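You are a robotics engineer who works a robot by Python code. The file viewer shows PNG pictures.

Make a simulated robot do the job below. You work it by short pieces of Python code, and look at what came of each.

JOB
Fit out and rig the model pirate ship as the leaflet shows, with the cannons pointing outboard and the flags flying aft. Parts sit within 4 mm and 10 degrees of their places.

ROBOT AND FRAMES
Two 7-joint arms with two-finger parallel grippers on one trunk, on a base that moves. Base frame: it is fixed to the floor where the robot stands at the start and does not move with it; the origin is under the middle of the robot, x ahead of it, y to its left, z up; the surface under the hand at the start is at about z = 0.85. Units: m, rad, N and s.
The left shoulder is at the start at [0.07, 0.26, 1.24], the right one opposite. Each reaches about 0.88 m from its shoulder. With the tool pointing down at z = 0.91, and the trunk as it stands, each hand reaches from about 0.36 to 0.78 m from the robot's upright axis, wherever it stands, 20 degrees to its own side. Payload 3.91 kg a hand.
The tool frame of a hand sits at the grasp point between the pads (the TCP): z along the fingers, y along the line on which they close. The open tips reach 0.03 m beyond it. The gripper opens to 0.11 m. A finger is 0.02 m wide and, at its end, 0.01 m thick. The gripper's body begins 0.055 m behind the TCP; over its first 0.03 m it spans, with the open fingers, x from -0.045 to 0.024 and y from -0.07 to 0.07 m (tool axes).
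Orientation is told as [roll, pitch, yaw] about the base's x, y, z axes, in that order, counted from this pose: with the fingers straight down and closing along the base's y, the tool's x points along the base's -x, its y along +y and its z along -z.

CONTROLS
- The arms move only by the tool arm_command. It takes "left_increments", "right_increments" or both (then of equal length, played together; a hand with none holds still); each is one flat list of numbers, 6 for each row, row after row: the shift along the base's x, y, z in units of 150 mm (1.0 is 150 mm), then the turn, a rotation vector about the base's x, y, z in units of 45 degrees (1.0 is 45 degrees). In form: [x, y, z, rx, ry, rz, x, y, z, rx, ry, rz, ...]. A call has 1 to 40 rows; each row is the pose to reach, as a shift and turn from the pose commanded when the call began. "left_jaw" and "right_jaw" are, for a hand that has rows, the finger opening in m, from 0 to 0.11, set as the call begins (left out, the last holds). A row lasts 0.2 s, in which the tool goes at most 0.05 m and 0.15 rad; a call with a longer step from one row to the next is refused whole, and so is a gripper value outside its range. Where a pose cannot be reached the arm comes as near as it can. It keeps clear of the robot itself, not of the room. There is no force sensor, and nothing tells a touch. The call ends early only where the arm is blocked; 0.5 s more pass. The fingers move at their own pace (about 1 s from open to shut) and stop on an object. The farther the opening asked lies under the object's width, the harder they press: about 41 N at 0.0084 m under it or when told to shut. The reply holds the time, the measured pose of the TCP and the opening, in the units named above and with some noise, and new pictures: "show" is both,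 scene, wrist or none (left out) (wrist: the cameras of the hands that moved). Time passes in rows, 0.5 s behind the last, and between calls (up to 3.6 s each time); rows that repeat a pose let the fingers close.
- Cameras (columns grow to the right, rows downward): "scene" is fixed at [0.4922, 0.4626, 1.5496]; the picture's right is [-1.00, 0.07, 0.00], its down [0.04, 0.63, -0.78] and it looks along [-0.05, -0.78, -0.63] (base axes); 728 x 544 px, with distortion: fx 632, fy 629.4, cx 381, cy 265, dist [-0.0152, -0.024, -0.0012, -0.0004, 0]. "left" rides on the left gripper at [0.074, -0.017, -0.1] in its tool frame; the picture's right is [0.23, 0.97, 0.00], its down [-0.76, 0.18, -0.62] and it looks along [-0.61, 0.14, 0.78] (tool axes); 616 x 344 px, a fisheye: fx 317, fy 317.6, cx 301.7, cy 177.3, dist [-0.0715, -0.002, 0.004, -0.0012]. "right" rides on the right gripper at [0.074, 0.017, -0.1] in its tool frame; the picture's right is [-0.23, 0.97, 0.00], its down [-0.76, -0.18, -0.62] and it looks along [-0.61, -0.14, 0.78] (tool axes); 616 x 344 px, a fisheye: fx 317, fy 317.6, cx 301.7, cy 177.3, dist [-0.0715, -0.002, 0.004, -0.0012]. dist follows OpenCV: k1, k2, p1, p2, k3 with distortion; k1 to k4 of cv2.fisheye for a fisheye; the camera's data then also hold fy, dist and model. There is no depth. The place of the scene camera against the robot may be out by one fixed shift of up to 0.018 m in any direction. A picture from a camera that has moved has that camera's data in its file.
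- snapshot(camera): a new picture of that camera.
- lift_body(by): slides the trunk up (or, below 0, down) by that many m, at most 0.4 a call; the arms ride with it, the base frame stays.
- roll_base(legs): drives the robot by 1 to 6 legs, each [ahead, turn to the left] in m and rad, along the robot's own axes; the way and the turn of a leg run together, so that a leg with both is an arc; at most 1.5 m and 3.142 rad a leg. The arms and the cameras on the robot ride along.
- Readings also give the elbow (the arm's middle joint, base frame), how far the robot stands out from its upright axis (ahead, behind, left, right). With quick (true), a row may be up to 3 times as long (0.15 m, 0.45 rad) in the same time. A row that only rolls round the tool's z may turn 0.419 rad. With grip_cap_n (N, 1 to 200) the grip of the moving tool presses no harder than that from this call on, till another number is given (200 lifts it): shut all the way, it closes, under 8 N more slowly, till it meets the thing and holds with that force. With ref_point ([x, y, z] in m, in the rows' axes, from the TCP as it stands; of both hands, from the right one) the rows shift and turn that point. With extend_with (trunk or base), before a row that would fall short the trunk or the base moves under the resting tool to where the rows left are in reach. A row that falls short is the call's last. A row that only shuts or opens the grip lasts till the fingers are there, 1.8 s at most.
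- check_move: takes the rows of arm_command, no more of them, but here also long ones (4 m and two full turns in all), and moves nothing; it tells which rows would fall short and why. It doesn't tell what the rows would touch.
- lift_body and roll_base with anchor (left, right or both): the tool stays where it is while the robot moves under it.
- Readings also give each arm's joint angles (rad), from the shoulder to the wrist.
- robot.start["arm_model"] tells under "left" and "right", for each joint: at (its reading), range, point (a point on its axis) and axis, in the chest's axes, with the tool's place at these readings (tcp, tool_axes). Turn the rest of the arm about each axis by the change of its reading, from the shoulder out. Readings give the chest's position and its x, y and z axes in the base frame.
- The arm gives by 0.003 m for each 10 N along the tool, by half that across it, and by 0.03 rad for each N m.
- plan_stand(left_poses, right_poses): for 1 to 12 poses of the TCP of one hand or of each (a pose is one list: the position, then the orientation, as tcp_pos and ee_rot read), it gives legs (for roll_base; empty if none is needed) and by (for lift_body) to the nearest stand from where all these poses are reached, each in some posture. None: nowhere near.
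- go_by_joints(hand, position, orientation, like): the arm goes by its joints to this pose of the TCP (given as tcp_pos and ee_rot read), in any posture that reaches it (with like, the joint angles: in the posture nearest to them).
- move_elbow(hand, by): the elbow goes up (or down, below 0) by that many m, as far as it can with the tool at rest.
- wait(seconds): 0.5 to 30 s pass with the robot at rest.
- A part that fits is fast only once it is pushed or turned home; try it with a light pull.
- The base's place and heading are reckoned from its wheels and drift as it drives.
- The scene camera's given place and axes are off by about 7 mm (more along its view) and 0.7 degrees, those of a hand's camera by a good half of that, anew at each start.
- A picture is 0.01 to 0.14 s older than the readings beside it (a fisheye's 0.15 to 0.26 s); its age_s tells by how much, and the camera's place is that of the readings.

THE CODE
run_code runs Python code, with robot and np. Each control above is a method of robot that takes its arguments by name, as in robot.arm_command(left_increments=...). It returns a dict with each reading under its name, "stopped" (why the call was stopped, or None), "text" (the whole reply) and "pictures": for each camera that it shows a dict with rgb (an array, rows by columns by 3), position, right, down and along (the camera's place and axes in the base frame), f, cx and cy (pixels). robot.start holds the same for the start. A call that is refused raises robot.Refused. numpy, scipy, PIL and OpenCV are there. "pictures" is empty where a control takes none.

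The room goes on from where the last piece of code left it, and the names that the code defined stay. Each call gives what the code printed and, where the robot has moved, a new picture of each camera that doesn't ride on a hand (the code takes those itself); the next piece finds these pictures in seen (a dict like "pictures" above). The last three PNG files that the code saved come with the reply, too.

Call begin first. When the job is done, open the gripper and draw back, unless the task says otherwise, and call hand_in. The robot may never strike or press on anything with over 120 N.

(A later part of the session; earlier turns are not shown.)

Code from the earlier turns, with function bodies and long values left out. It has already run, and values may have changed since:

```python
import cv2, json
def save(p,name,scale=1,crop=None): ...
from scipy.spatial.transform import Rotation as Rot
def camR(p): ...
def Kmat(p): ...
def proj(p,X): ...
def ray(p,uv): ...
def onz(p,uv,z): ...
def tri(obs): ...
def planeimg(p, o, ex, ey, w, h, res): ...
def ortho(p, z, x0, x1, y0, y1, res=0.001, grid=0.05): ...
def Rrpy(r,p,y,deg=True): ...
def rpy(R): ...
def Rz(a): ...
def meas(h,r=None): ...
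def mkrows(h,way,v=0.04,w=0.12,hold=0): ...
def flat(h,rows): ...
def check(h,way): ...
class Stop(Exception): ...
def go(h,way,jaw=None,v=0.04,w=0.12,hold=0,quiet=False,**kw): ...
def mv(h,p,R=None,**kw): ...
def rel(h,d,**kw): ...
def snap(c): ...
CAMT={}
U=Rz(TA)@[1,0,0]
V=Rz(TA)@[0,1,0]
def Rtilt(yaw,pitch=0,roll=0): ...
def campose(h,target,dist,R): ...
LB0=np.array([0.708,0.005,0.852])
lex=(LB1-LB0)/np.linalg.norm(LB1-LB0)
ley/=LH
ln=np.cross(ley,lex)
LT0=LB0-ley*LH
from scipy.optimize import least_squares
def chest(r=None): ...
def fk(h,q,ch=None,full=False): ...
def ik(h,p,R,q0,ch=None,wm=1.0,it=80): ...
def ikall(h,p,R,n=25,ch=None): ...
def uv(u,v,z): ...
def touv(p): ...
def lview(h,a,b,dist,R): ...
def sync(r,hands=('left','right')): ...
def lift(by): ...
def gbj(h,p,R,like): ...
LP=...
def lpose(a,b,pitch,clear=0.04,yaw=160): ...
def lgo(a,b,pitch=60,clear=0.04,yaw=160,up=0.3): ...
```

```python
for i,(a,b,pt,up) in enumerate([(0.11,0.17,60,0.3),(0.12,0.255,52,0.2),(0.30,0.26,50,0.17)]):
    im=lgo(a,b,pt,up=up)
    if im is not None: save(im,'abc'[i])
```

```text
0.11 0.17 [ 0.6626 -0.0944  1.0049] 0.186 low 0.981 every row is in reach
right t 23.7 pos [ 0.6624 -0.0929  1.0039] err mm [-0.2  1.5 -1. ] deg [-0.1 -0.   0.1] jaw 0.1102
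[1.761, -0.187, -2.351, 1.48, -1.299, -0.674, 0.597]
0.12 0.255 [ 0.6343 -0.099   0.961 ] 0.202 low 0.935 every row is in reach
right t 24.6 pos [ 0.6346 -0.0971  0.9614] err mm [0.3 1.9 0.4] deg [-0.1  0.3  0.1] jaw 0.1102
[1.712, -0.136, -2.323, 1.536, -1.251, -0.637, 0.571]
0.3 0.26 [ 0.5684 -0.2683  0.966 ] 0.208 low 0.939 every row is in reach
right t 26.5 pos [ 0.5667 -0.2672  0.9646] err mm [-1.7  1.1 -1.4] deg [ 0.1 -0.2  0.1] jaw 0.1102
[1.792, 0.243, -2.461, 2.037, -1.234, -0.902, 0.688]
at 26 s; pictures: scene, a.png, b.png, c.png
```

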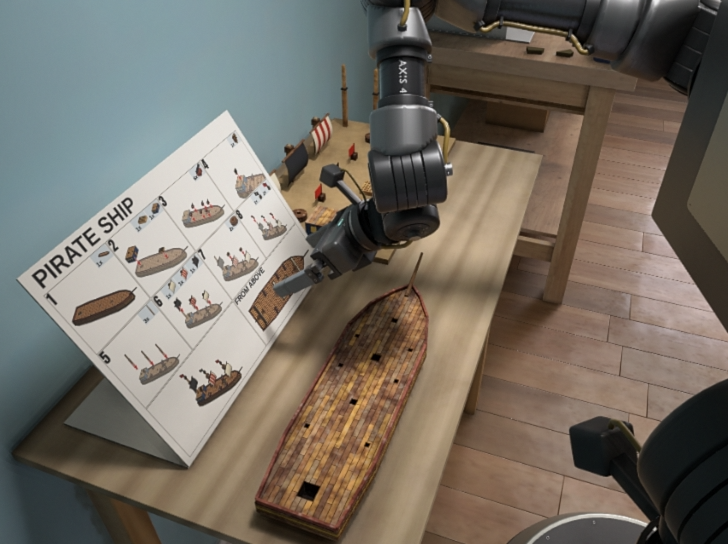

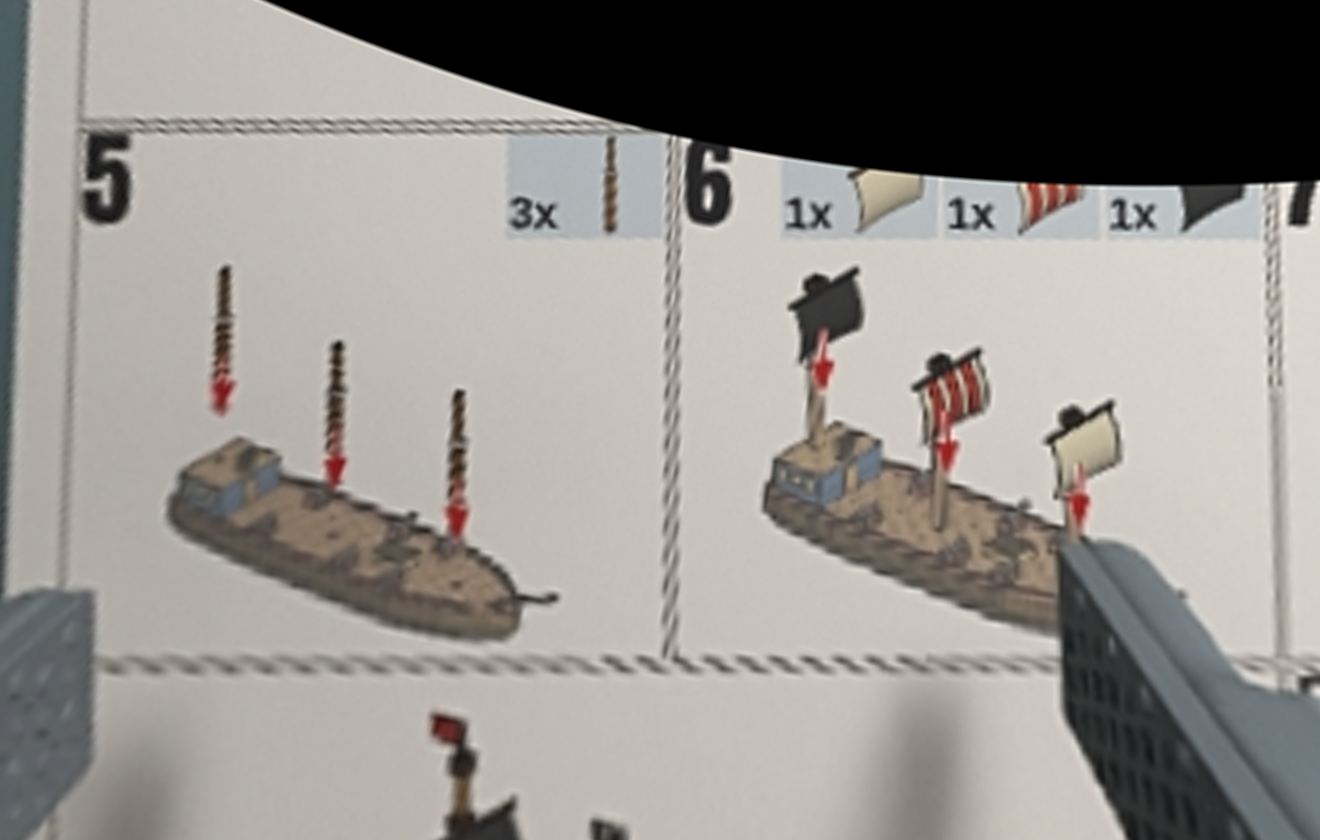

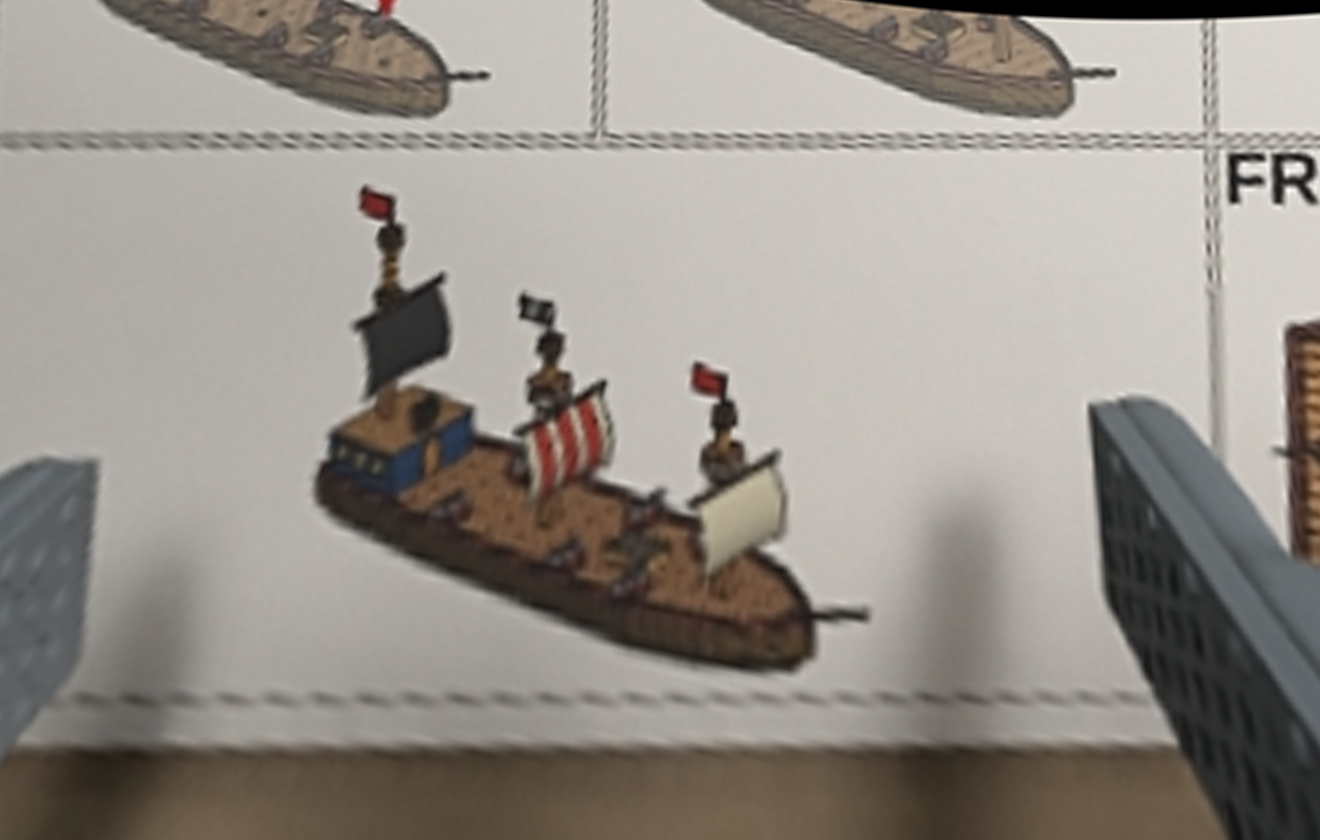

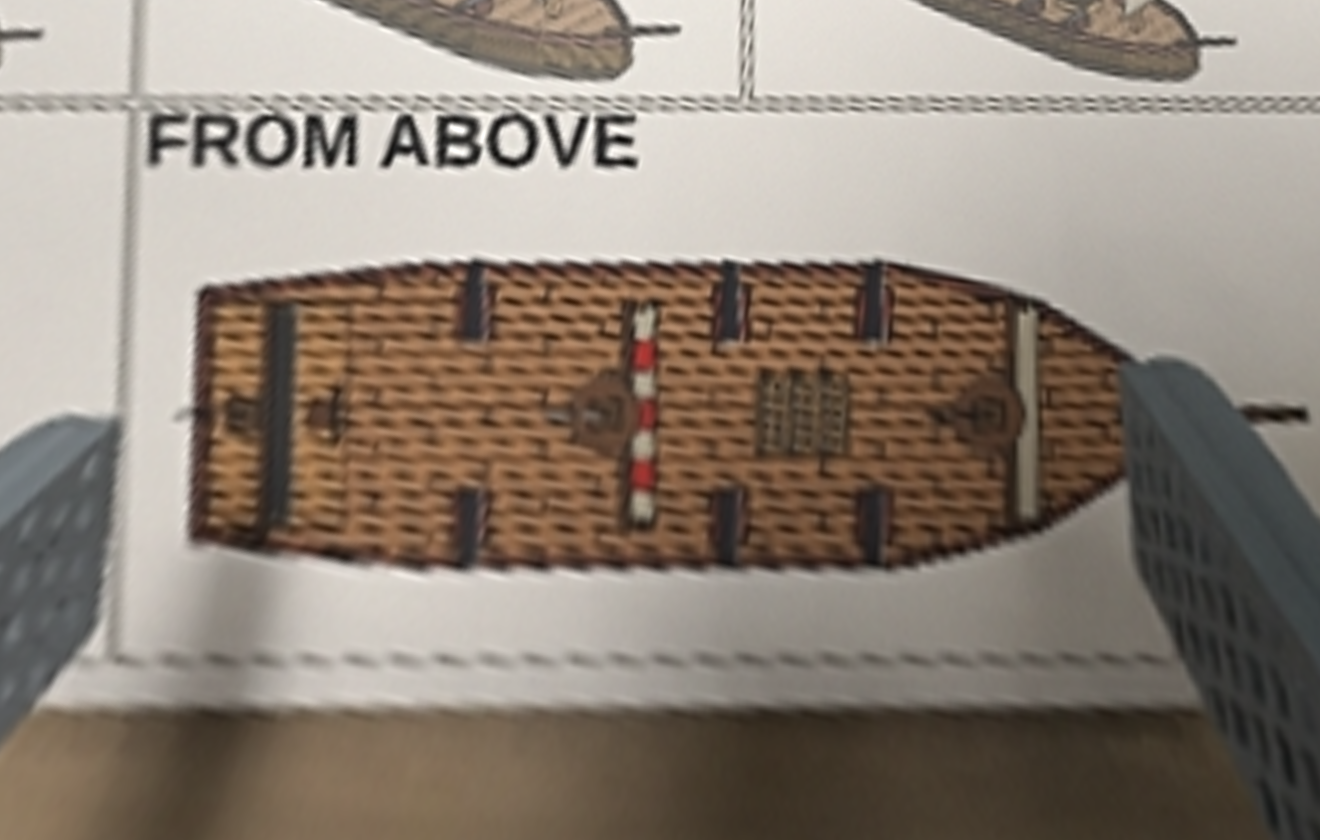

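```python
def cgo(h,way,**kw):
    c=check(h,way)
    if not c.startswith('every'): print('NO:',c); raise Stop()
    return go(h,way,**kw)
TP=[]
r=cgo('right',[([0.5,-0.27,1.06],Rtilt(160,30)),(uv(0.58,-0.3,1.06),Rtilt(157,15))],hold=1);print(r['right_joint angles'])
TP.append(snap('right'))
r=cgo('right',[(uv(0.68,-0.36,1.06),Rtilt(157,25))],hold=1);print(r['right_joint angles'])
TP.append(snap('right'))
save(TP[0],'a',2);save(TP[1],'b',2)
```

```text
right t 29.3 pos [ 0.4172 -0.5025  1.0603] err mm [0.5 0.3 0.3] deg [ 0.2 -0.2 -0. ] jaw 0.1102
[2.374, 1.311, -2.356, 2.161, -1.363, -0.089, -0.384]
right t 30.4 pos [ 0.4847 -0.5986  1.06  ] err mm [-0.6 -1.5  0. ] deg [ 0.3 -0.1  0.1] jaw 0.1102
[2.225, 1.375, -2.227, 1.799, -1.222, -0.192, -0.798]
at 30 s; pictures: scene, a.png, b.png
```

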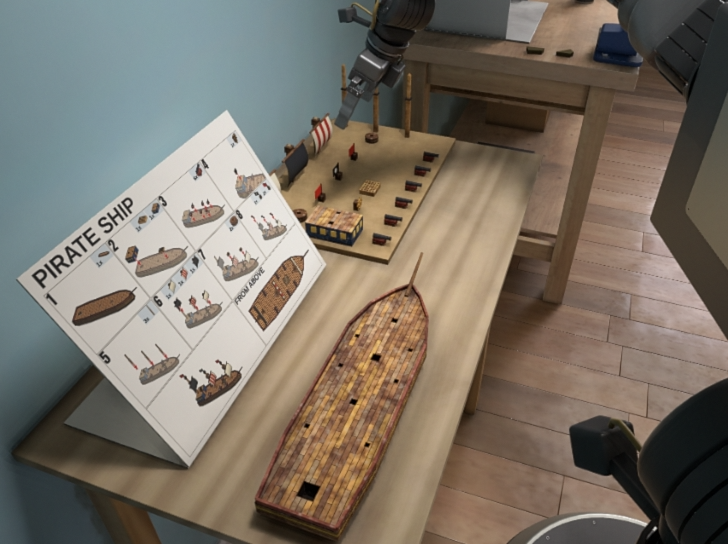

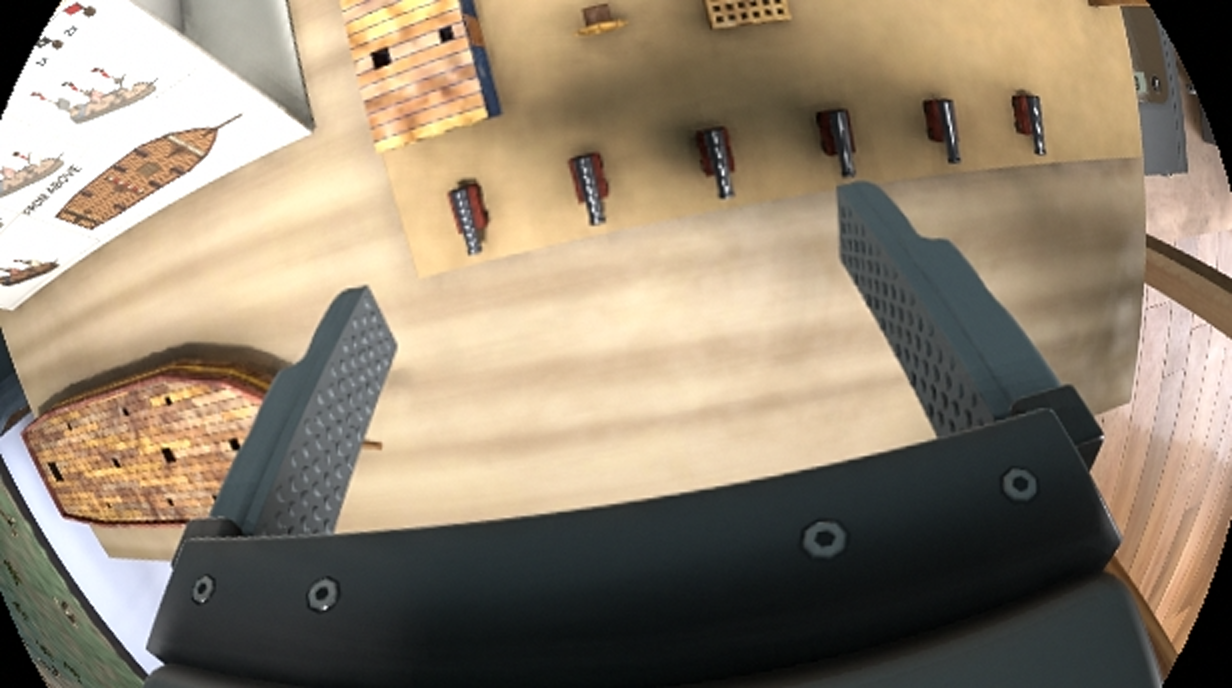

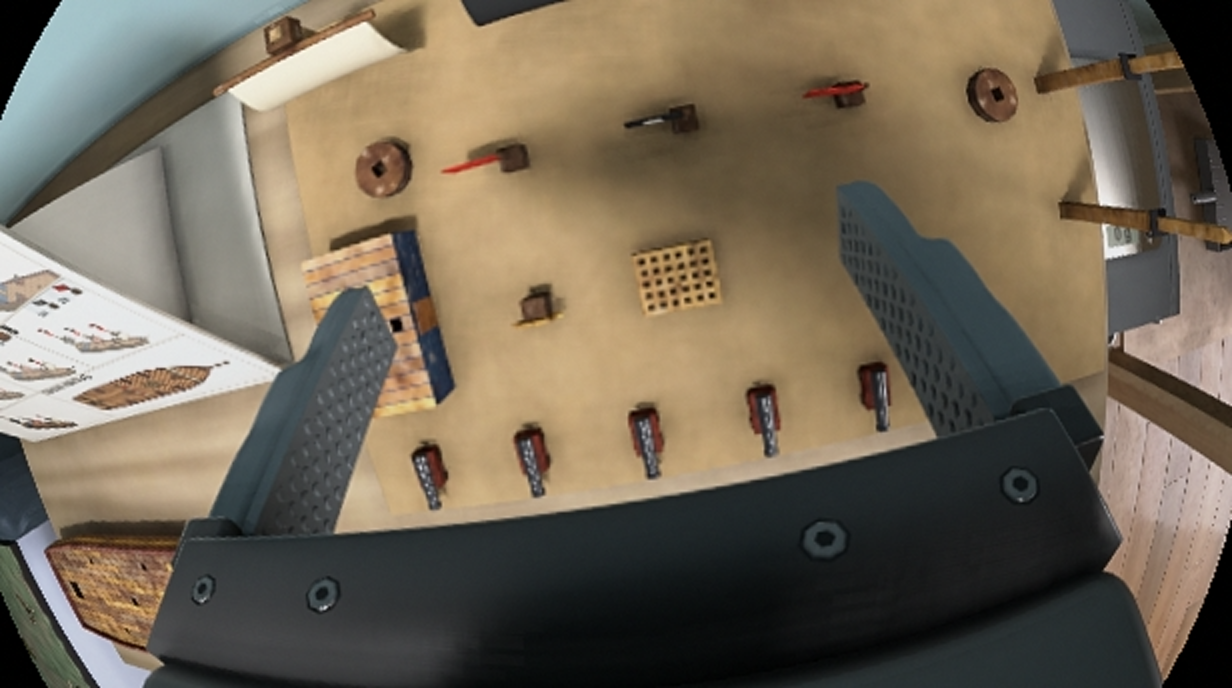

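```python
def look(h,p,R,store=None,hold=1):
    r=cgo(h,[(p,R)],hold=hold); print('   q',r[h+'_joint angles']); s=snap(h)
    if store is not None: store.append(s)
    return s
look('right',uv(0.76,-0.37,1.07),Rtilt(160,45),TP)
look('right',uv(0.66,-0.45,1.08),Rtilt(120,35),TP)
look('right',uv(0.68,-0.36,1.0),Rtilt(160,50),TP)
for i in range(3): save(TP[-3+i],'abc'[i],2)
```

```text
right t 31.7 pos [ 0.5546 -0.637   1.0697] err mm [-0.4  0.5 -0.3] deg [-0.1  0.2 -0. ] jaw 0.1102
   q [2.098, 1.414, -2.206, 1.709, -0.784, -0.379, -1.059]
right t 33.6 pos [ 0.4306 -0.6717  1.0803] err mm [-1.1  0.4  0.3] deg [ 0.1 -0.2  0.2] jaw 0.1102
   q [2.429, 1.421, -2.416, 1.859, -1.452, -0.494, -0.157]
right t 35.4 pos [ 0.4861 -0.5954  1.0004] err mm [0.8 1.7 0.4] deg [-0.1  0.2  0.1] jaw 0.1102
   q [2.018, 1.592, -2.395, 1.995, -0.428, -0.651, -1.187]
at 35 s; pictures: scene, a.png, b.png, c.png
```

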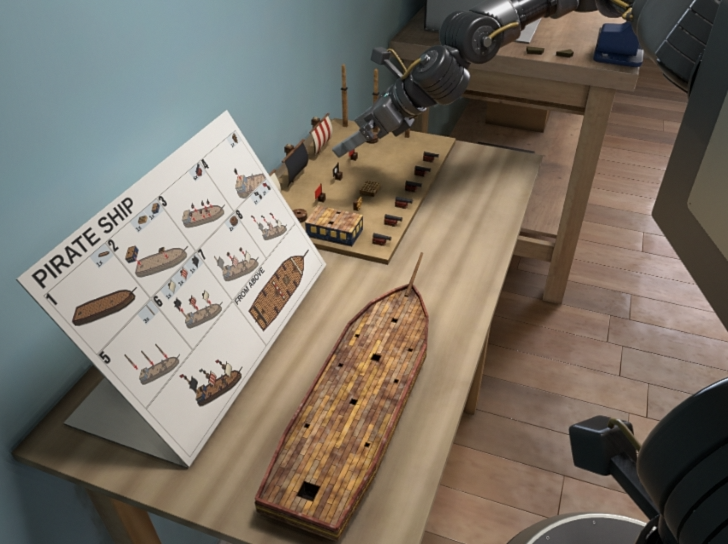

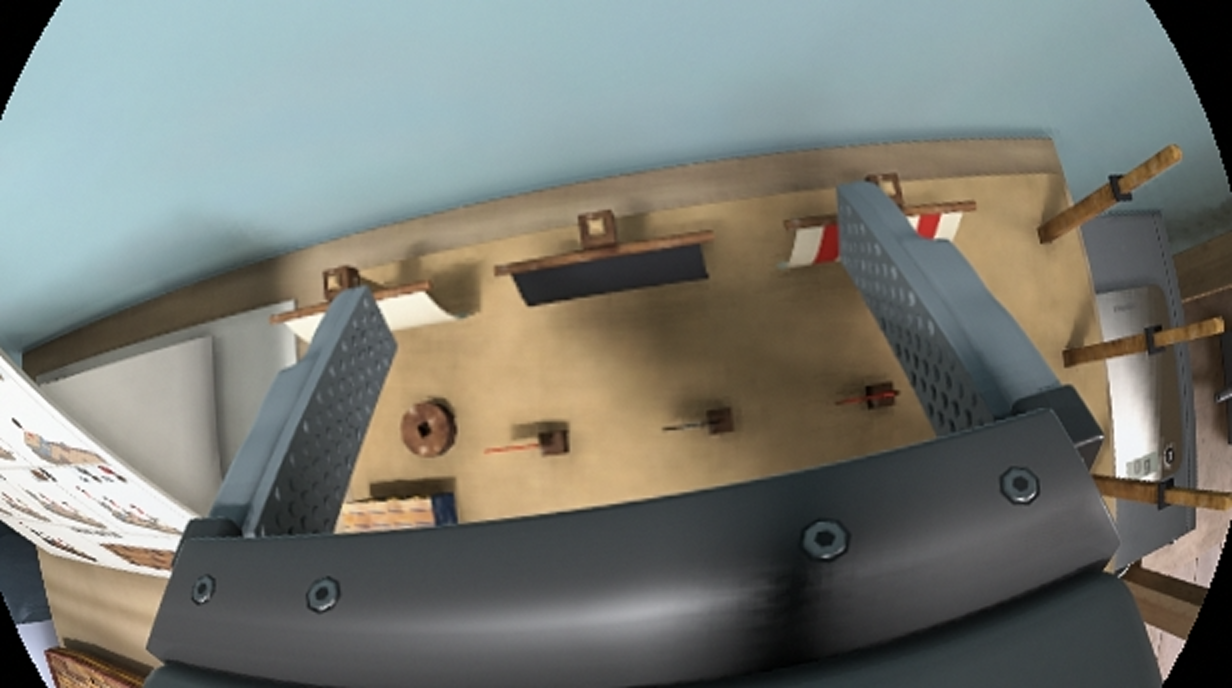

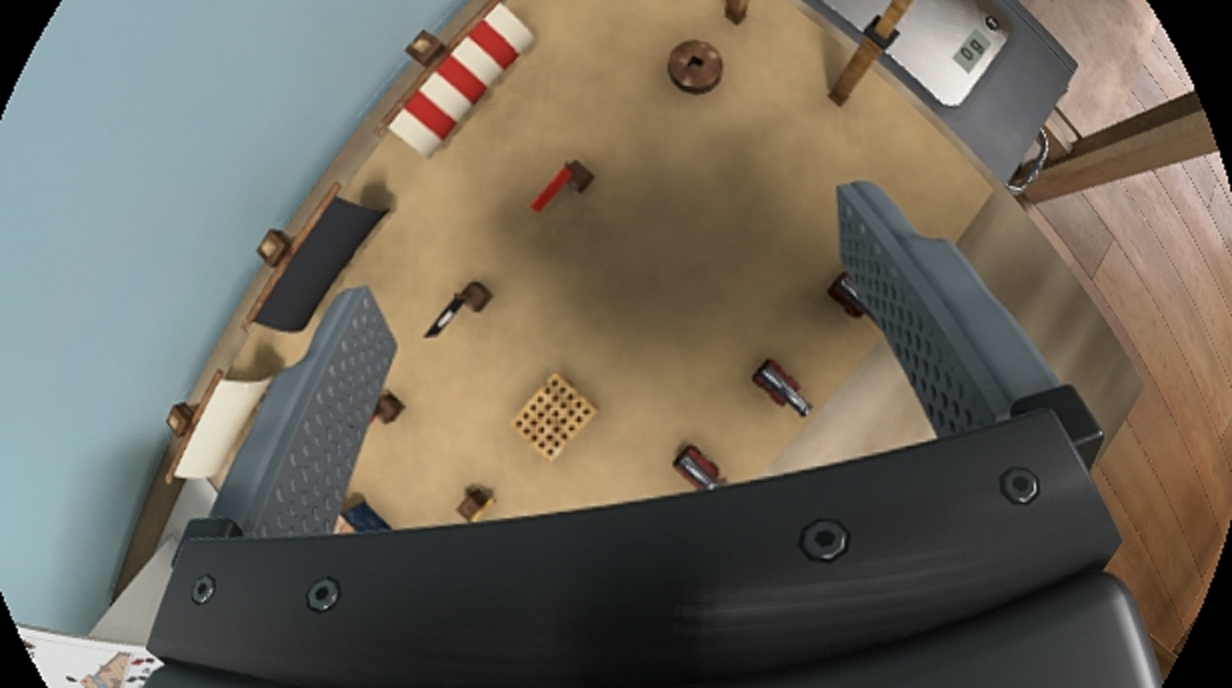

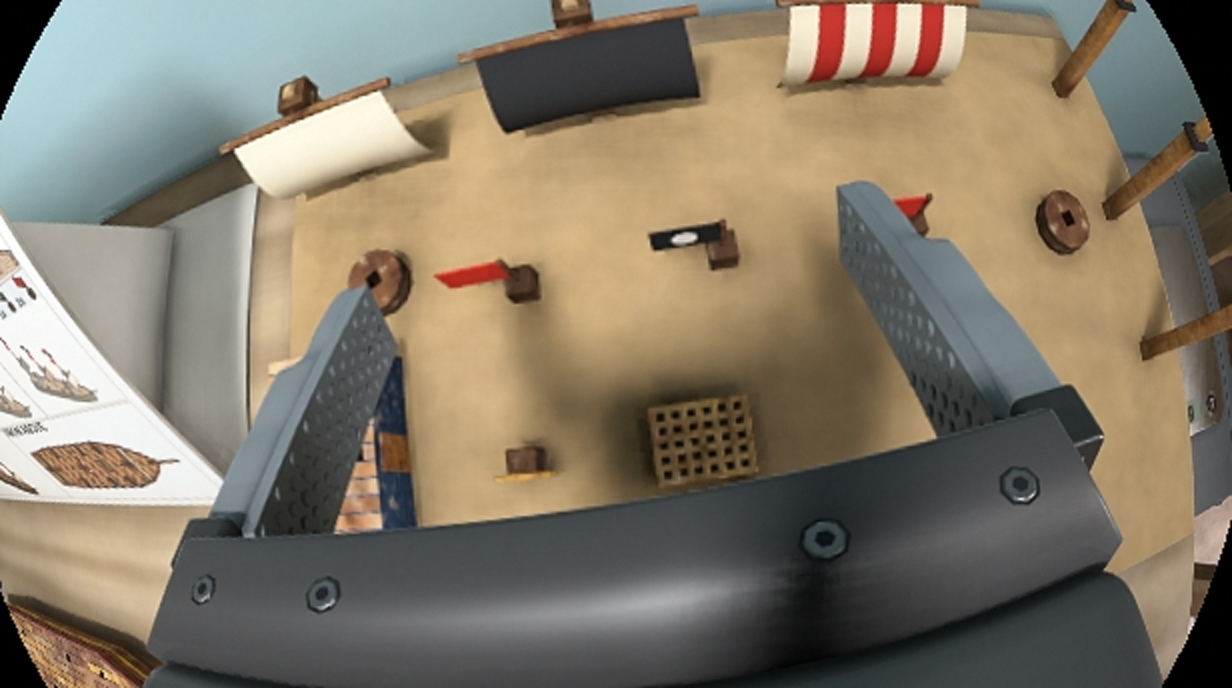

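```python
r=cgo('right',[(uv(0.6,-0.3,1.06),Rtilt(157,20))])
SP=[]
look('right',uv(0.49,0.0,1.0),Rtilt(157,0),SP)
save(SP[-1],'a',2)
for v in [0.05,0.1,0.15,0.2,0.25,0.29]:
    for z in [0.93,1.15]:
        print(v,z,check('right',[(uv(0.478,v,1.0),Rtilt(157)),(uv(0.478,v,z),None)])[:120])
```

```text
right t 36.7 pos [ 0.4363 -0.5108  1.0598] err mm [ 1.2 -0.2 -0.2] deg [ 0.  -0.3  0.3] jaw 0.1102
right t 39.2 pos [ 0.4507 -0.1888  0.9995] err mm [-0.3  2.7 -0.5] deg [ 0.1 -0.2 -0.2] jaw 0.1102
   q [1.845, 0.466, -2.004, 2.091, -1.185, 0.061, 0.419]
0.05 0.93 every row is in reach
0.05 1.15 every row is in reach
0.1 0.93 every row is in reach
0.1 1.15 every row is in reach
0.15 0.93 every row is in reach
0.15 1.15 every row is in reach
0.2 0.93 every row is in reach
0.2 1.15 every row is in reach
0.25 0.93 every row is in reach
0.25 1.15 every row is in reach
0.29 0.93 every row is in reach
0.29 1.15 every row is in reach
at 39 s; pictures: scene, a.png
```

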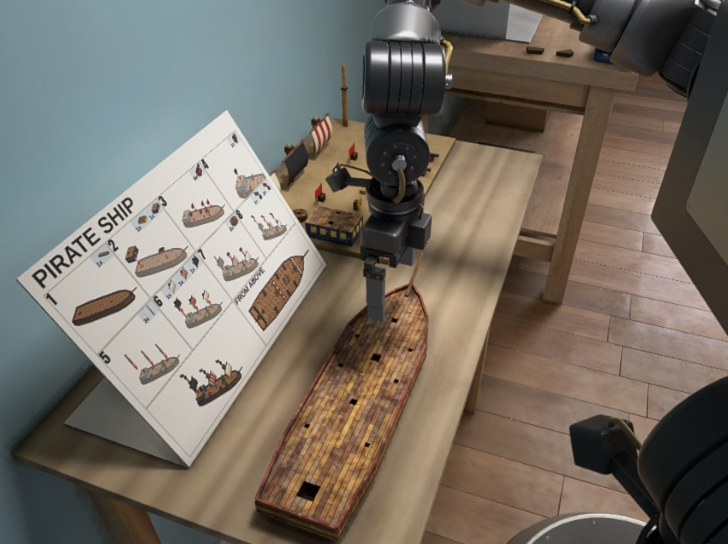

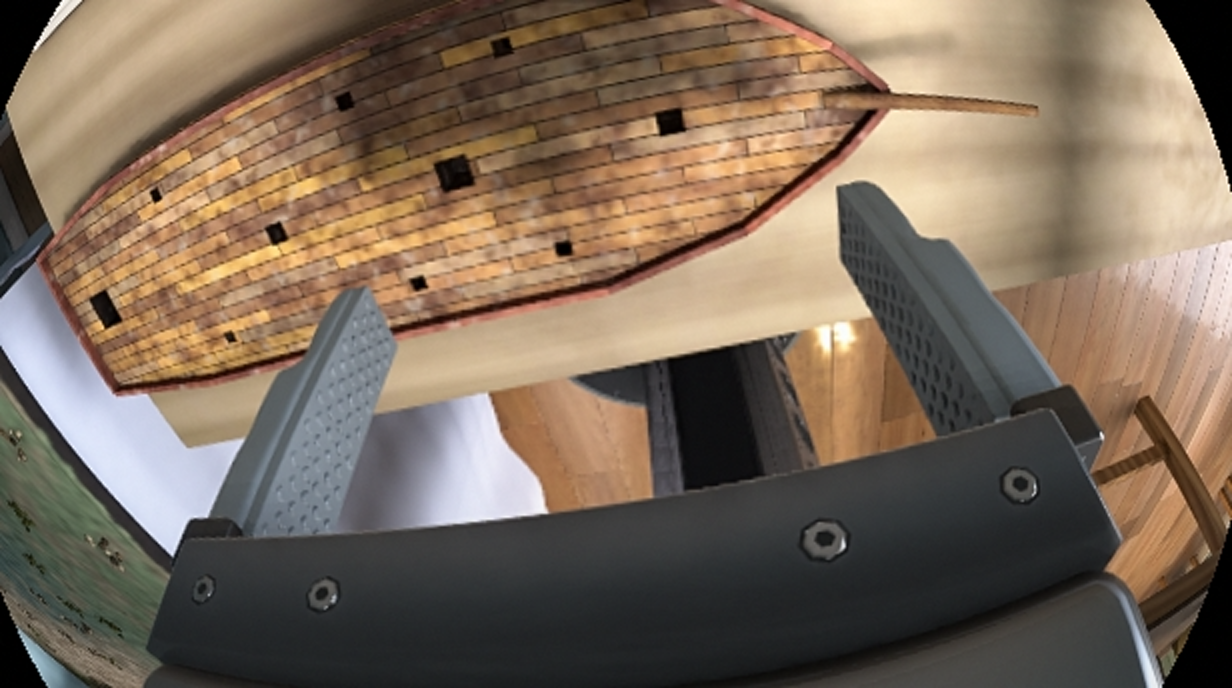

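```python
poses=[(0.47,0.02,0.96,157,0),(0.48,0.10,0.97,157,15),(0.47,0.18,0.96,157,0),(0.48,0.25,0.97,157,10),(0.47,0.22,1.02,157,-10),
(0.478,0.2,0.98,110,0),(0.478,0.15,0.97,67,0),(0.478,0.05,1.0,67,15),(0.478,0.04,0.97,110,20),(0.48,0.08,1.05,157,25),
(0.478,0.06,0.97,200,0),(0.478,0.1,0.98,247,0),(0.478,0.2,1.0,247,15),(0.478,0.12,0.97,290,0),(0.478,0.04,0.98,330,0),(0.478,0.06,1.0,247,-10),(0.47,0.1,1.0,157,0)]
for u,v,z,yaw,pt in poses:
    try: look('right',uv(u,v,z),Rtilt(yaw,pt),SP,hold=2)
    except Stop: pass
save(SP[3],'a',2);save(SP[7],'b',2);save(SP[12],'c',2)
```

```text
right t 40.3 pos [ 0.4395 -0.1641  0.9591] err mm [-1.   1.1 -0.9] deg [ 0.1 -0.2 -0.1] jaw 0.1102
   q [1.766, 0.386, -2.035, 2.07, -1.141, -0.024, 0.471]
right t 41.7 pos [ 0.4802 -0.0936  0.9703] err mm [-0.7  1.9  0.3] deg [ 0.2 -0.1  0.1] jaw 0.1102
   q [1.787, 0.11, -2.026, 1.962, -1.248, -0.173, 0.651]
right t 43.0 pos [ 0.505  -0.0175  0.9593] err mm [ 2.   0.5 -0.7] deg [ 0.1 -0.4 -0. ] jaw 0.1102
   q [1.717, 0.0, -1.974, 1.564, -1.169, 0.143, 0.393]
right t 44.2 pos [0.5408 0.0436 0.9709] err mm [1.3 1.  0.9] deg [0.1 0.  0.1] jaw 0.1102
   q [1.74, -0.218, -2.012, 1.319, -1.208, 0.112, 0.377]
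right t 45.4 pos [0.5181 0.0182 1.0195] err mm [-0.5 -0.7 -0.5] deg [ 0.5 -0.2  0.1] jaw 0.1102
   q [1.787, -0.068, -1.915, 1.325, -1.222, 0.463, 0.248]
right t 47.4 pos [ 0.5177 -0.002   0.9788] err mm [-0.4  0.7 -1.2] deg [-0.  -0.4  0.2] jaw 0.1102
   q [1.742, -0.042, -1.944, 1.475, -1.206, 0.201, 1.169]
right t 49.4 pos [ 0.4976 -0.0496  0.9693] err mm [-1.  -0.9 -0.7] deg [ 0.1 -0.  -0. ] jaw 0.1102
   q [1.745, 0.084, -1.96, 1.667, -1.183, 0.136, 1.977]
right t 50.5 pos [ 0.4601 -0.1418  0.9979] err mm [ 0.6 -1.1 -2.1] deg [ 0.1 -0.1 -0. ] jaw 0.1102
   q [1.901, 0.122, -2.124, 1.855, -1.23, 0.3, 2.037]
right t 52.4 pos [ 0.4554 -0.1491  0.9697] err mm [-0.2  0.8 -0.3] deg [-0.  -0.1  0.4] jaw 0.1102
   q [1.894, 0.021, -2.234, 1.988, -1.199, 0.031, 1.504]
right t 54.3 pos [ 0.4726 -0.1142  1.0502] err mm [-0.5 -0.3  0.2] deg [-0.1 -0.2  0.2] jaw 0.1102
   q [2.107, 0.017, -2.162, 2.169, -1.15, -0.129, 0.869]
right t 56.6 pos [ 0.4644 -0.1316  0.968 ] err mm [ 1.  -0.1 -2. ] deg [ 0.4  0.  -0. ] jaw 0.1102
   q [1.906, 0.229, -2.231, 1.97, -0.911, 0.093, -0.257]
right t 58.5 pos [ 0.4792 -0.0948  0.9802] err mm [ 0.1 -0.1  0.2] deg [0.1 0.1 0.2] jaw 0.1102
   q [1.923, 0.133, -2.208, 1.873, -0.915, 0.173, -1.059]
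right t 59.8 pos [ 0.5172 -0.0022  1.0003] err mm [-0.9  0.5  0.3] deg [0.1 0.1 0.2] jaw 0.1102
   q [1.876, 0.094, -2.094, 1.735, -0.803, 0.106, -1.086]
right t 61.8 pos [ 0.4855 -0.0758  0.9701] err mm [-1.4  0.5  0.1] deg [-0.1  0.5  0.2] jaw 0.1102
   q [1.915, 0.061, -2.251, 1.803, -0.862, 0.202, -1.803]
right t 63.5 pos [ 0.4553 -0.1497  0.9786] err mm [-0.3  0.2 -1.4] deg [ 0.1 -0.1  0.2] jaw 0.1102
   q [1.937, 0.271, -2.238, 2.033, -0.92, 0.084, -2.522]
right t 66.5 pos [ 0.4637 -0.1306  1.    ] err mm [0.3 0.9 0. ] deg [ 0.2 -0.  -0.1] jaw 0.1102
   q [1.922, 0.15, -2.126, 1.887, -1.148, 0.267, -1.082]
right t 69.8 pos [ 0.4707 -0.0893  0.9998] err mm [-1.   2.3 -0.2] deg [ 0.2 -0.1  0.1] jaw 0.1102
   q [1.799, 0.216, -1.92, 1.885, -1.216, 0.12, 0.48]
at 70 s; pictures: scene, a.png, b.png, c.png
```

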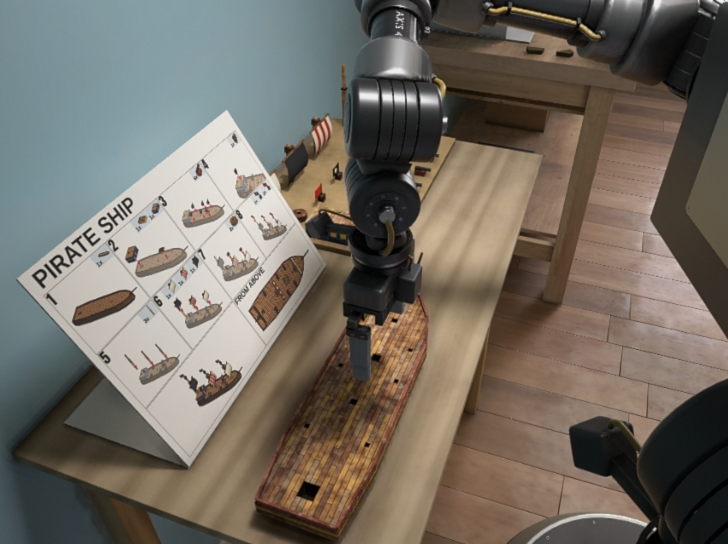

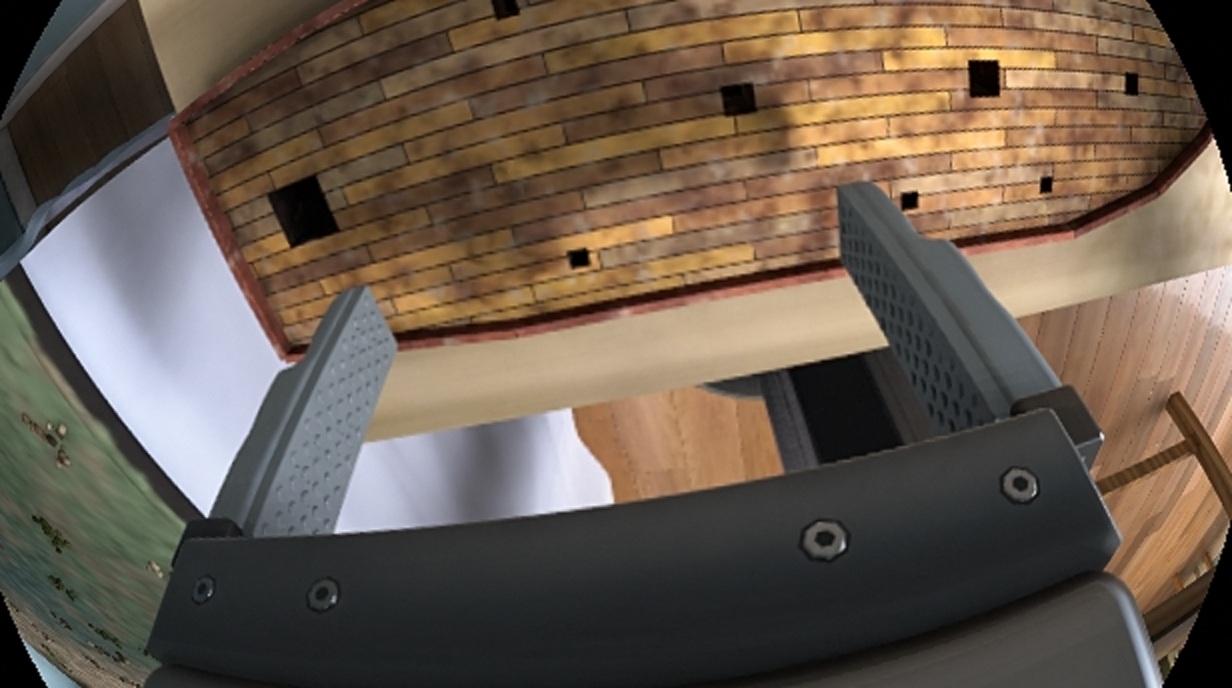

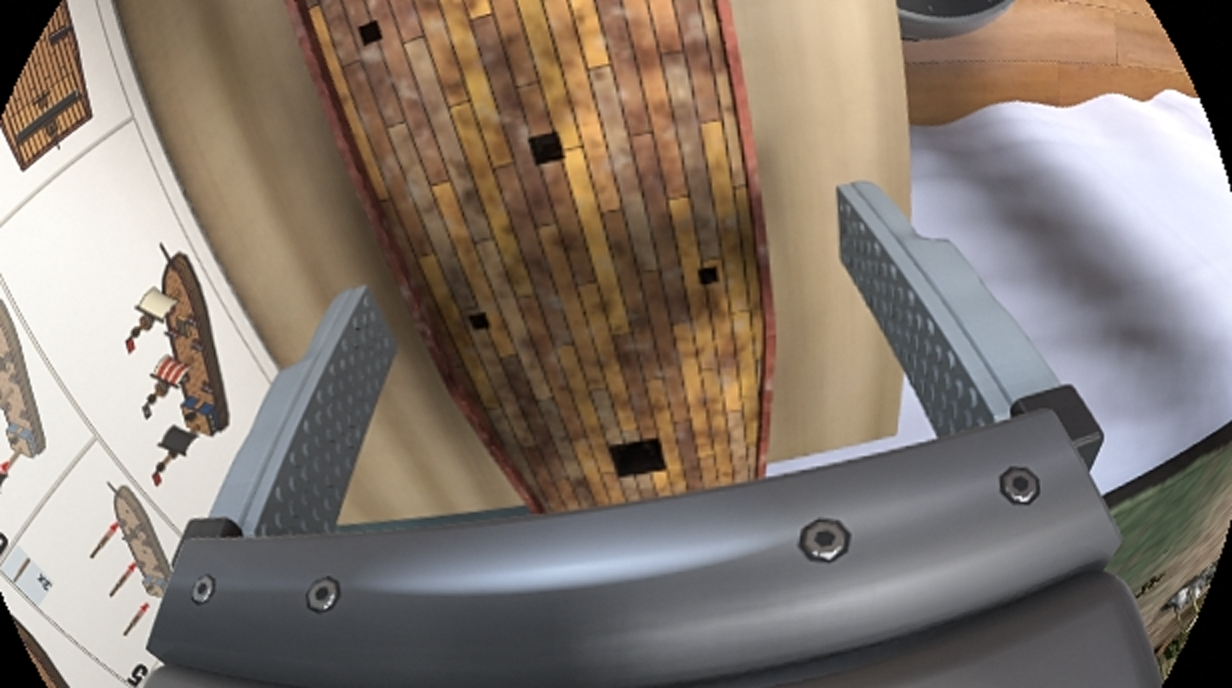

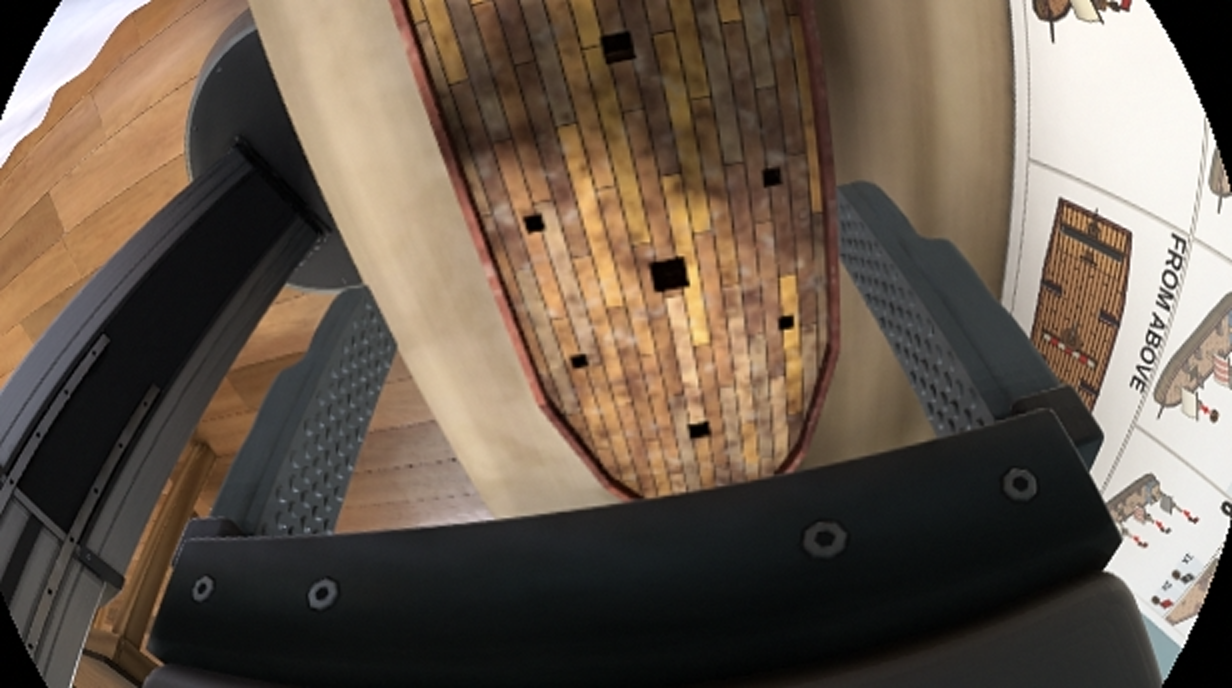

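```python
import pickle
pickle.dump((SP,TP,LP),open('pics.pkl','wb'))
def orthoT(p,z,u0,u1,v0,v1,res=0.0005,grid=0):
    w=int(round((v1-v0)/res))+1;h=int(round((u1-u0)/res))+1
    im=planeimg(p,uv(u1,v1,z),-V,-U,w,h,res)
    if grid:
        im=im.copy()
        for x in np.arange(np.ceil(u0/grid-1e-6),np.floor(u1/grid+1e-6)+1)*grid:
            r=int(round((u1-x)/res)); cv2.putText(im,'%.3f'%x,(2,r+4),0,0.4,(0,255,0),1)
            for y in np.arange(np.ceil(v0/grid-1e-6),np.floor(v1/grid+1e-6)+1)*grid:
                c=int(round((v1-y)/res)); cv2.drawMarker(im,(c,r),(0,255,0),cv2.MARKER_CROSS,5,1)
        for y in np.arange(np.ceil(v0/grid-1e-6),np.floor(v1/grid+1e-6)+1)*grid:
            c=int(round((v1-y)/res)); cv2.putText(im,'%.3f'%y,(c-20,12),0,0.4,(0,255,0),1)
    return im
GM=np.full((344,616),255,np.uint8)
for poly in [[(140,690),(175,520),(215,505),(270,360),(340,280),(372,280),(405,345),(345,525),(940,425),(830,260),(830,178),(880,175),(925,230),(955,232),(1060,380),(1110,410),(1130,560),(1180,690)]]:
    cv2.fillPoly(GM,[(np.array(poly)/2).astype(np.int32)],0)
yy,xx=np.mgrid[:344,:616]; GM[np.hypot(xx-301.7,yy-177.3)>300]=0; GM[:3]=0
save(np.vstack([orthoT(SP[i],0.893,0.40,0.56,-0.12,0.33,0.0004,0.05) for i in(2,17)]),'a')
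```

```text
at 70 s; pictures: a.png
```

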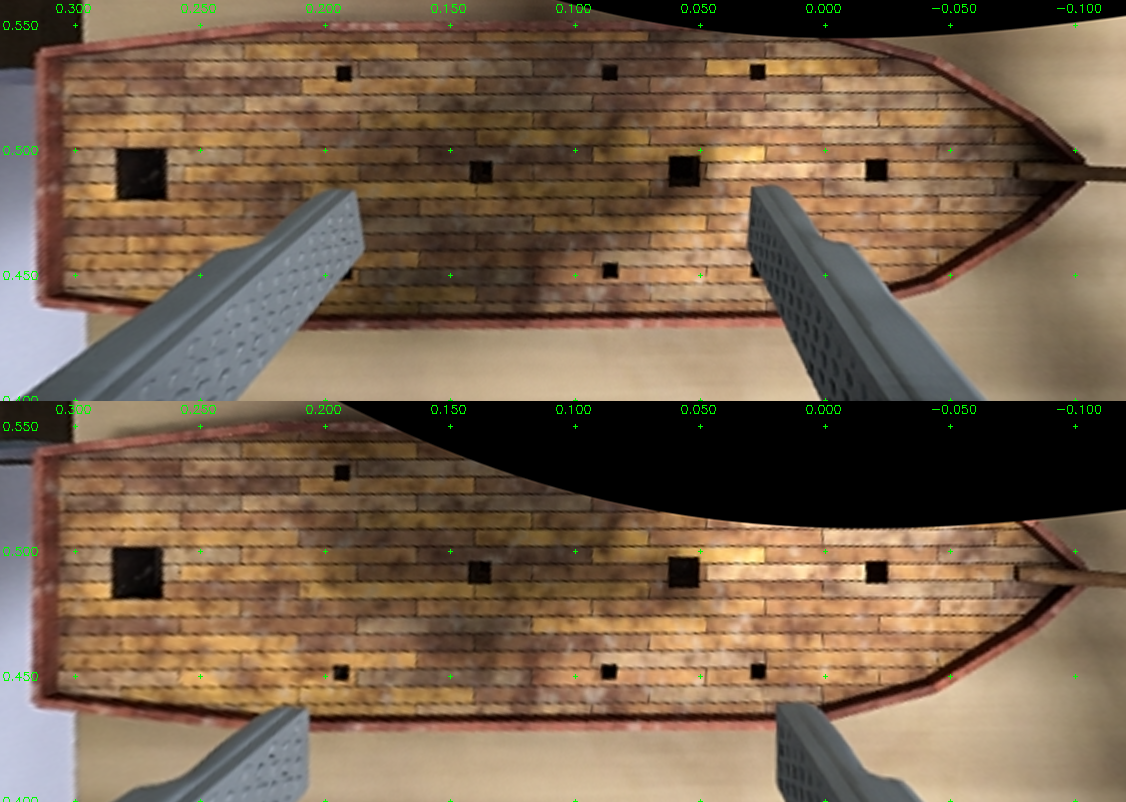

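```python
H0={'cabin':(0.491,0.275,0.02),'main':(0.491,0.138,0.009),'grate':(0.491,0.057,0.012),'fore':(0.492,-0.02,0.009),
'p1':(0.531,0.193,0.006),'p2':(0.531,0.086,0.006),'p3':(0.531,0.027,0.006),'s1':(0.452,0.193,0.006),'s2':(0.452,0.086,0.006),'s3':(0.452,0.027,0.006)}
def visible(p,X,mask=GM):
    m=proj(p,X).reshape(-1,2); i=np.round(m).astype(int)
    ok=(i[:,0]>=0)&(i[:,0]<616)&(i[:,1]>=0)&(i[:,1]<344)
    o=np.zeros(len(m),bool); o[ok]=mask[i[ok,1],i[ok,0]]>0
    return o
def findhole(p,u,v,z,s,rng=0.006,res=0.0001,mask=GM):
    # square edge template match; returns u,v,score
    hw=s/2+rng+0.002
    im=orthoT(p,z,u-hw,u+hw,v-hw,v+hw,res).astype(np.float32)
    g=np.minimum(im[...,0],np.percentile(im[...,0],85))
    n=int(round(s/res)); m=int(0.0012/res)
    T=np.ones((n+2*m,n+2*m),np.float32); T[m:-m,m:-m]=0
    T=cv2.GaussianBlur(T,(0,0),3)
    g=np.sqrt(np.maximum(g,0)+5)
    c=cv2.matchTemplate(g,T,cv2.TM_CCOEFF_NORMED); _,sc,_,(x,y)=cv2.minMaxLoc(c)
    uu=u+hw-(y+(T.shape[0]-1)/2)*res; vv=v+hw-(x+(T.shape[1]-1)/2)*res
    e=s/2+0.001
    if mask is not None and not visible(p,np.array([uv(uu+a,vv+b,z) for a in(-e,e) for b in(-e,e)]),mask).all(): sc=0
    return uu,vv,sc
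OBS=[]
for i,p in enumerate(SP):
    s=''
    for k,(u,v,sz) in H0.items():
        if not visible(p,uv(u,v,0.893))[0]: continue
        uu,vv,sc=findhole(p,u,v,0.893,sz)
        if sc>0.8: OBS.append((i,k,proj(p,uv(uu,vv,0.893)))); s+=' %s(%.1f %.1f %.2f)'%(k,(uu-u)*1e3,(vv-v)*1e3,sc)
    print(i,s)
```

```text
0  cabin(1.5 0.5 0.89) main(2.1 -0.8 0.95) grate(2.5 -2.0 0.95) fore(1.9 -3.0 0.96) p1(2.0 -0.3 0.95) p2(2.2 -1.2 0.97) p3(2.3 -2.0 0.94) s1(0.5 0.2 0.94) s2(1.4 -0.8 0.94) s3(1.9 -2.2 0.94)
1  cabin(0.5 -1.5 0.89) main(1.3 -2.1 0.96) grate(1.5 -3.2 0.93) fore(0.9 -3.9 0.96) p1(1.1 -1.8 0.96) p2(1.3 -2.1 0.97) s1(-0.1 -1.6 0.94) s2(0.6 -2.1 0.95) s3(1.3 -3.2 0.96)
2  cabin(-0.5 -1.5 0.91) main(0.4 -0.3 0.95) grate(0.5 -0.5 0.95) fore(0.1 -0.6 0.95) p1(-0.2 -0.4 0.97) p2(0.0 0.3 0.97) p3(0.2 0.2 0.98) s2(-0.0 0.1 0.96)
3  cabin(2.2 -3.1 0.90) main(2.8 -0.6 0.95) grate(3.1 -0.0 0.97) s1(2.0 -1.4 0.94) s3(3.1 0.5 0.95)
4  cabin(1.5 -0.6 0.93) main(2.3 1.7 0.95) grate(2.5 1.9 0.95) p1(1.6 1.3 0.96) p2(2.0 2.6 0.97) s1(1.3 0.9 0.96) s2(2.0 2.3 0.96) s3(2.4 1.9 0.95)
5  cabin(2.5 -0.7 0.93) s1(2.0 0.7 0.95) s2(2.4 1.8 0.94) s3(2.8 1.4 0.93)
6  cabin(1.0 -3.6 0.89) p1(1.0 -2.3 0.96) s1(0.5 -2.4 0.96)
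7  main(1.3 -3.0 0.96) p1(1.2 -3.3 0.94) p2(1.0 -2.4 0.98) s1(0.5 -3.8 0.96)
8  main(-0.7 -4.2 0.93) grate(-0.7 -4.7 0.94) fore(-1.5 -5.8 0.96) p2(-0.8 -3.5 0.96) p3(-0.7 -4.6 0.96) s2(-1.6 -3.9 0.95) s3(-1.5 -5.0 0.96)
9  main(-0.6 -1.8 0.94) grate(-0.2 -2.3 0.94) fore(-0.5 -3.1 0.97) p2(-0.4 -1.3 0.98) p3(-0.1 -2.0 0.96) s2(-1.0 -1.9 0.96) s3(-0.5 -2.7 0.97)
10  main(-2.1 -0.3 0.92) grate(-1.6 -0.8 0.94) p1(-2.4 -0.1 0.93) p2(-2.0 0.1 0.95) p3(-1.8 -0.3 0.92) s1(-3.5 -0.4 0.92) s2(-2.6 -0.2 0.92) s3(-2.0 -1.2 0.94)
11  main(3.0 0.2 0.95) grate(3.1 1.0 0.95) p3(2.8 1.6 0.97) s1(2.1 -0.5 0.96) s2(2.9 1.3 0.96) s3(3.0 1.1 0.95)
12  main(-0.3 2.0 0.95) grate(-0.2 2.5 0.96) fore(-1.0 2.2 0.88) p2(-0.9 3.3 0.96) p3(-0.8 3.2 0.93) s2(-0.7 2.8 0.96) s3(-0.5 2.4 0.92)
13  main(0.1 1.1 0.93) p1(-0.5 0.9 0.95) s1(-1.0 0.5 0.94)
14  main(-3.0 0.6 0.95) grate(-3.0 0.2 0.95) fore(-3.6 -1.3 0.88) p1(-3.8 -0.1 0.97) p2(-3.3 1.1 0.96) p3(-3.3 0.4 0.90) s2(-3.7 1.3 0.94) s3(-3.3 -0.2 0.93)
15  main(-4.6 -2.8 0.97) grate(-4.5 -2.5 0.96) fore(-5.2 -2.9 0.94) p1(-5.5 -3.9 0.95) p2(-5.0 -2.1 0.97) p3(-5.0 -2.2 0.94) s2(-5.0 -1.9 0.97) s3(-4.8 -2.4 0.98)
16  grate(-1.7 3.5 0.96) fore(-2.9 2.4 0.89) p3(-2.1 3.6 0.95) s2(-2.5 4.3 0.96) s3(-2.6 3.3 0.94)
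17  cabin(0.4 0.2 0.91) main(0.6 0.4 0.96) grate(0.5 -0.1 0.95) fore(-0.3 -0.7 0.96) p1(0.6 0.3 0.97) s1(-0.5 0.7 0.94) s2(-0.1 0.6 0.94) s3(0.0 -0.3 0.96)
at 70 s; pictures: none, as the robot has not moved
```

```python
def orthon(M):
    u,_,vt=np.linalg.svd(M); return u@vt
CN={'right':(np.array([0.074,0.017,-0.1]),orthon(CAMT['right'][1])),'left':(np.array([0.074,-0.017,-0.1]),orthon(CAMT['left'][1]))}
def setcam(p,pos,M):
    q=dict(p); q['position']=np.array(pos); q['right'],q['down'],q['along']=M; return q
def camfrom(p,t,R,he):
    c,M=he; return setcam(p,t+R@c,M@R.T)
def rv(x): return Rot.from_rotvec(x).as_matrix()
def toolsrc(p,src):
    if src=='cmd': return p['cmd']
    if src=='read': return p['tcp']
    if src=='pic':
        c,M=CN[p['hand']]; R=orthon(camR(p)).T@M; return p['position']-R@c,R
    if src=='fk': return fk(p['hand'],p['q'],p.get('ch'))
HK=list(H0)
def runBA(src,sp=0.0007,sr=0.003):
    n=len(SP); T=[toolsrc(p,src) for p in SP]
    def unpack(x):
        he=(CN['right'][0]+x[:3],CN['right'][1]@rv(x[3:6]))
        z=0.893+x[6]; Hs={k:uv(H0[k][0]+x[7+2*j],H0[k][1]+x[8+2*j],z) for j,k in enumerate(HK)}
        D=x[27:].reshape(n,6)
        cams=[camfrom(SP[i],T[i][0]+D[i,:3],rv(D[i,3:])@T[i][1],he) for i in range(n)]
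        return he,Hs,D,cams
    def res(x):
        he,Hs,D,cams=unpack(x)
        return np.r_[np.concatenate([(proj(cams[i],Hs[k])-m)/0.25 for i,k,m in OBS]),(D[:,:3]/sp).ravel(),(D[:,3:]/sr).ravel(),x[:3]/0.005,x[3:6]/0.01]
    s=least_squares(res,np.zeros(27+6*n),x_scale=0.001)
    he,Hs,D,cams=unpack(s.x)
    print(src,'cost',round(s.cost,1),'pix rms',np.sqrt(np.mean(s.fun[:2*len(OBS)]**2))*0.25,'he',s.x[:3]*1000,np.degrees(s.x[3:6]),'z',0.893+s.x[6],'D rms',D[:,:3].std(0)*1000,np.degrees(D[:,3:].std(0)))
    return he,Hs,D,cams
BA={s:runBA(s) for s in['cmd','read','pic','fk']}
```

```text
cmd cost 36.1 pix rms 0.08744979095810668 he [-2.3885 -0.8403  5.983 ] [ 0.1812 -0.0217  0.4389] z 0.88458294070794 D rms [0.524  0.572  0.3894] [0.0957 0.0597 0.0942]
read cost 45.5 pix rms 0.08493582475366292 he [-2.9203 -0.372   6.2883] [ 0.3041 -0.0137  0.2392] z 0.8842500130427908 D rms [0.7014 0.7813 0.442 ] [0.0972 0.0631 0.0953]
pic cost 40.2 pix rms 0.08278908607700397 he [-2.1215 -0.6187  5.3556] [ 0.454  -0.081  -0.1513] z 0.8839143007349902 D rms [0.653  0.5911 0.5751] [0.0924 0.0655 0.0809]
fk cost 44.1 pix rms 0.08929326640172178 he [-3.1127 -0.3893  6.0518] [ 0.2845 -0.0392  0.1665] z 0.8853966105046416 D rms [0.321  0.4795 0.9639] [0.0662 0.0499 0.0889]
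at 70 s; pictures: none, as the robot has not moved
```

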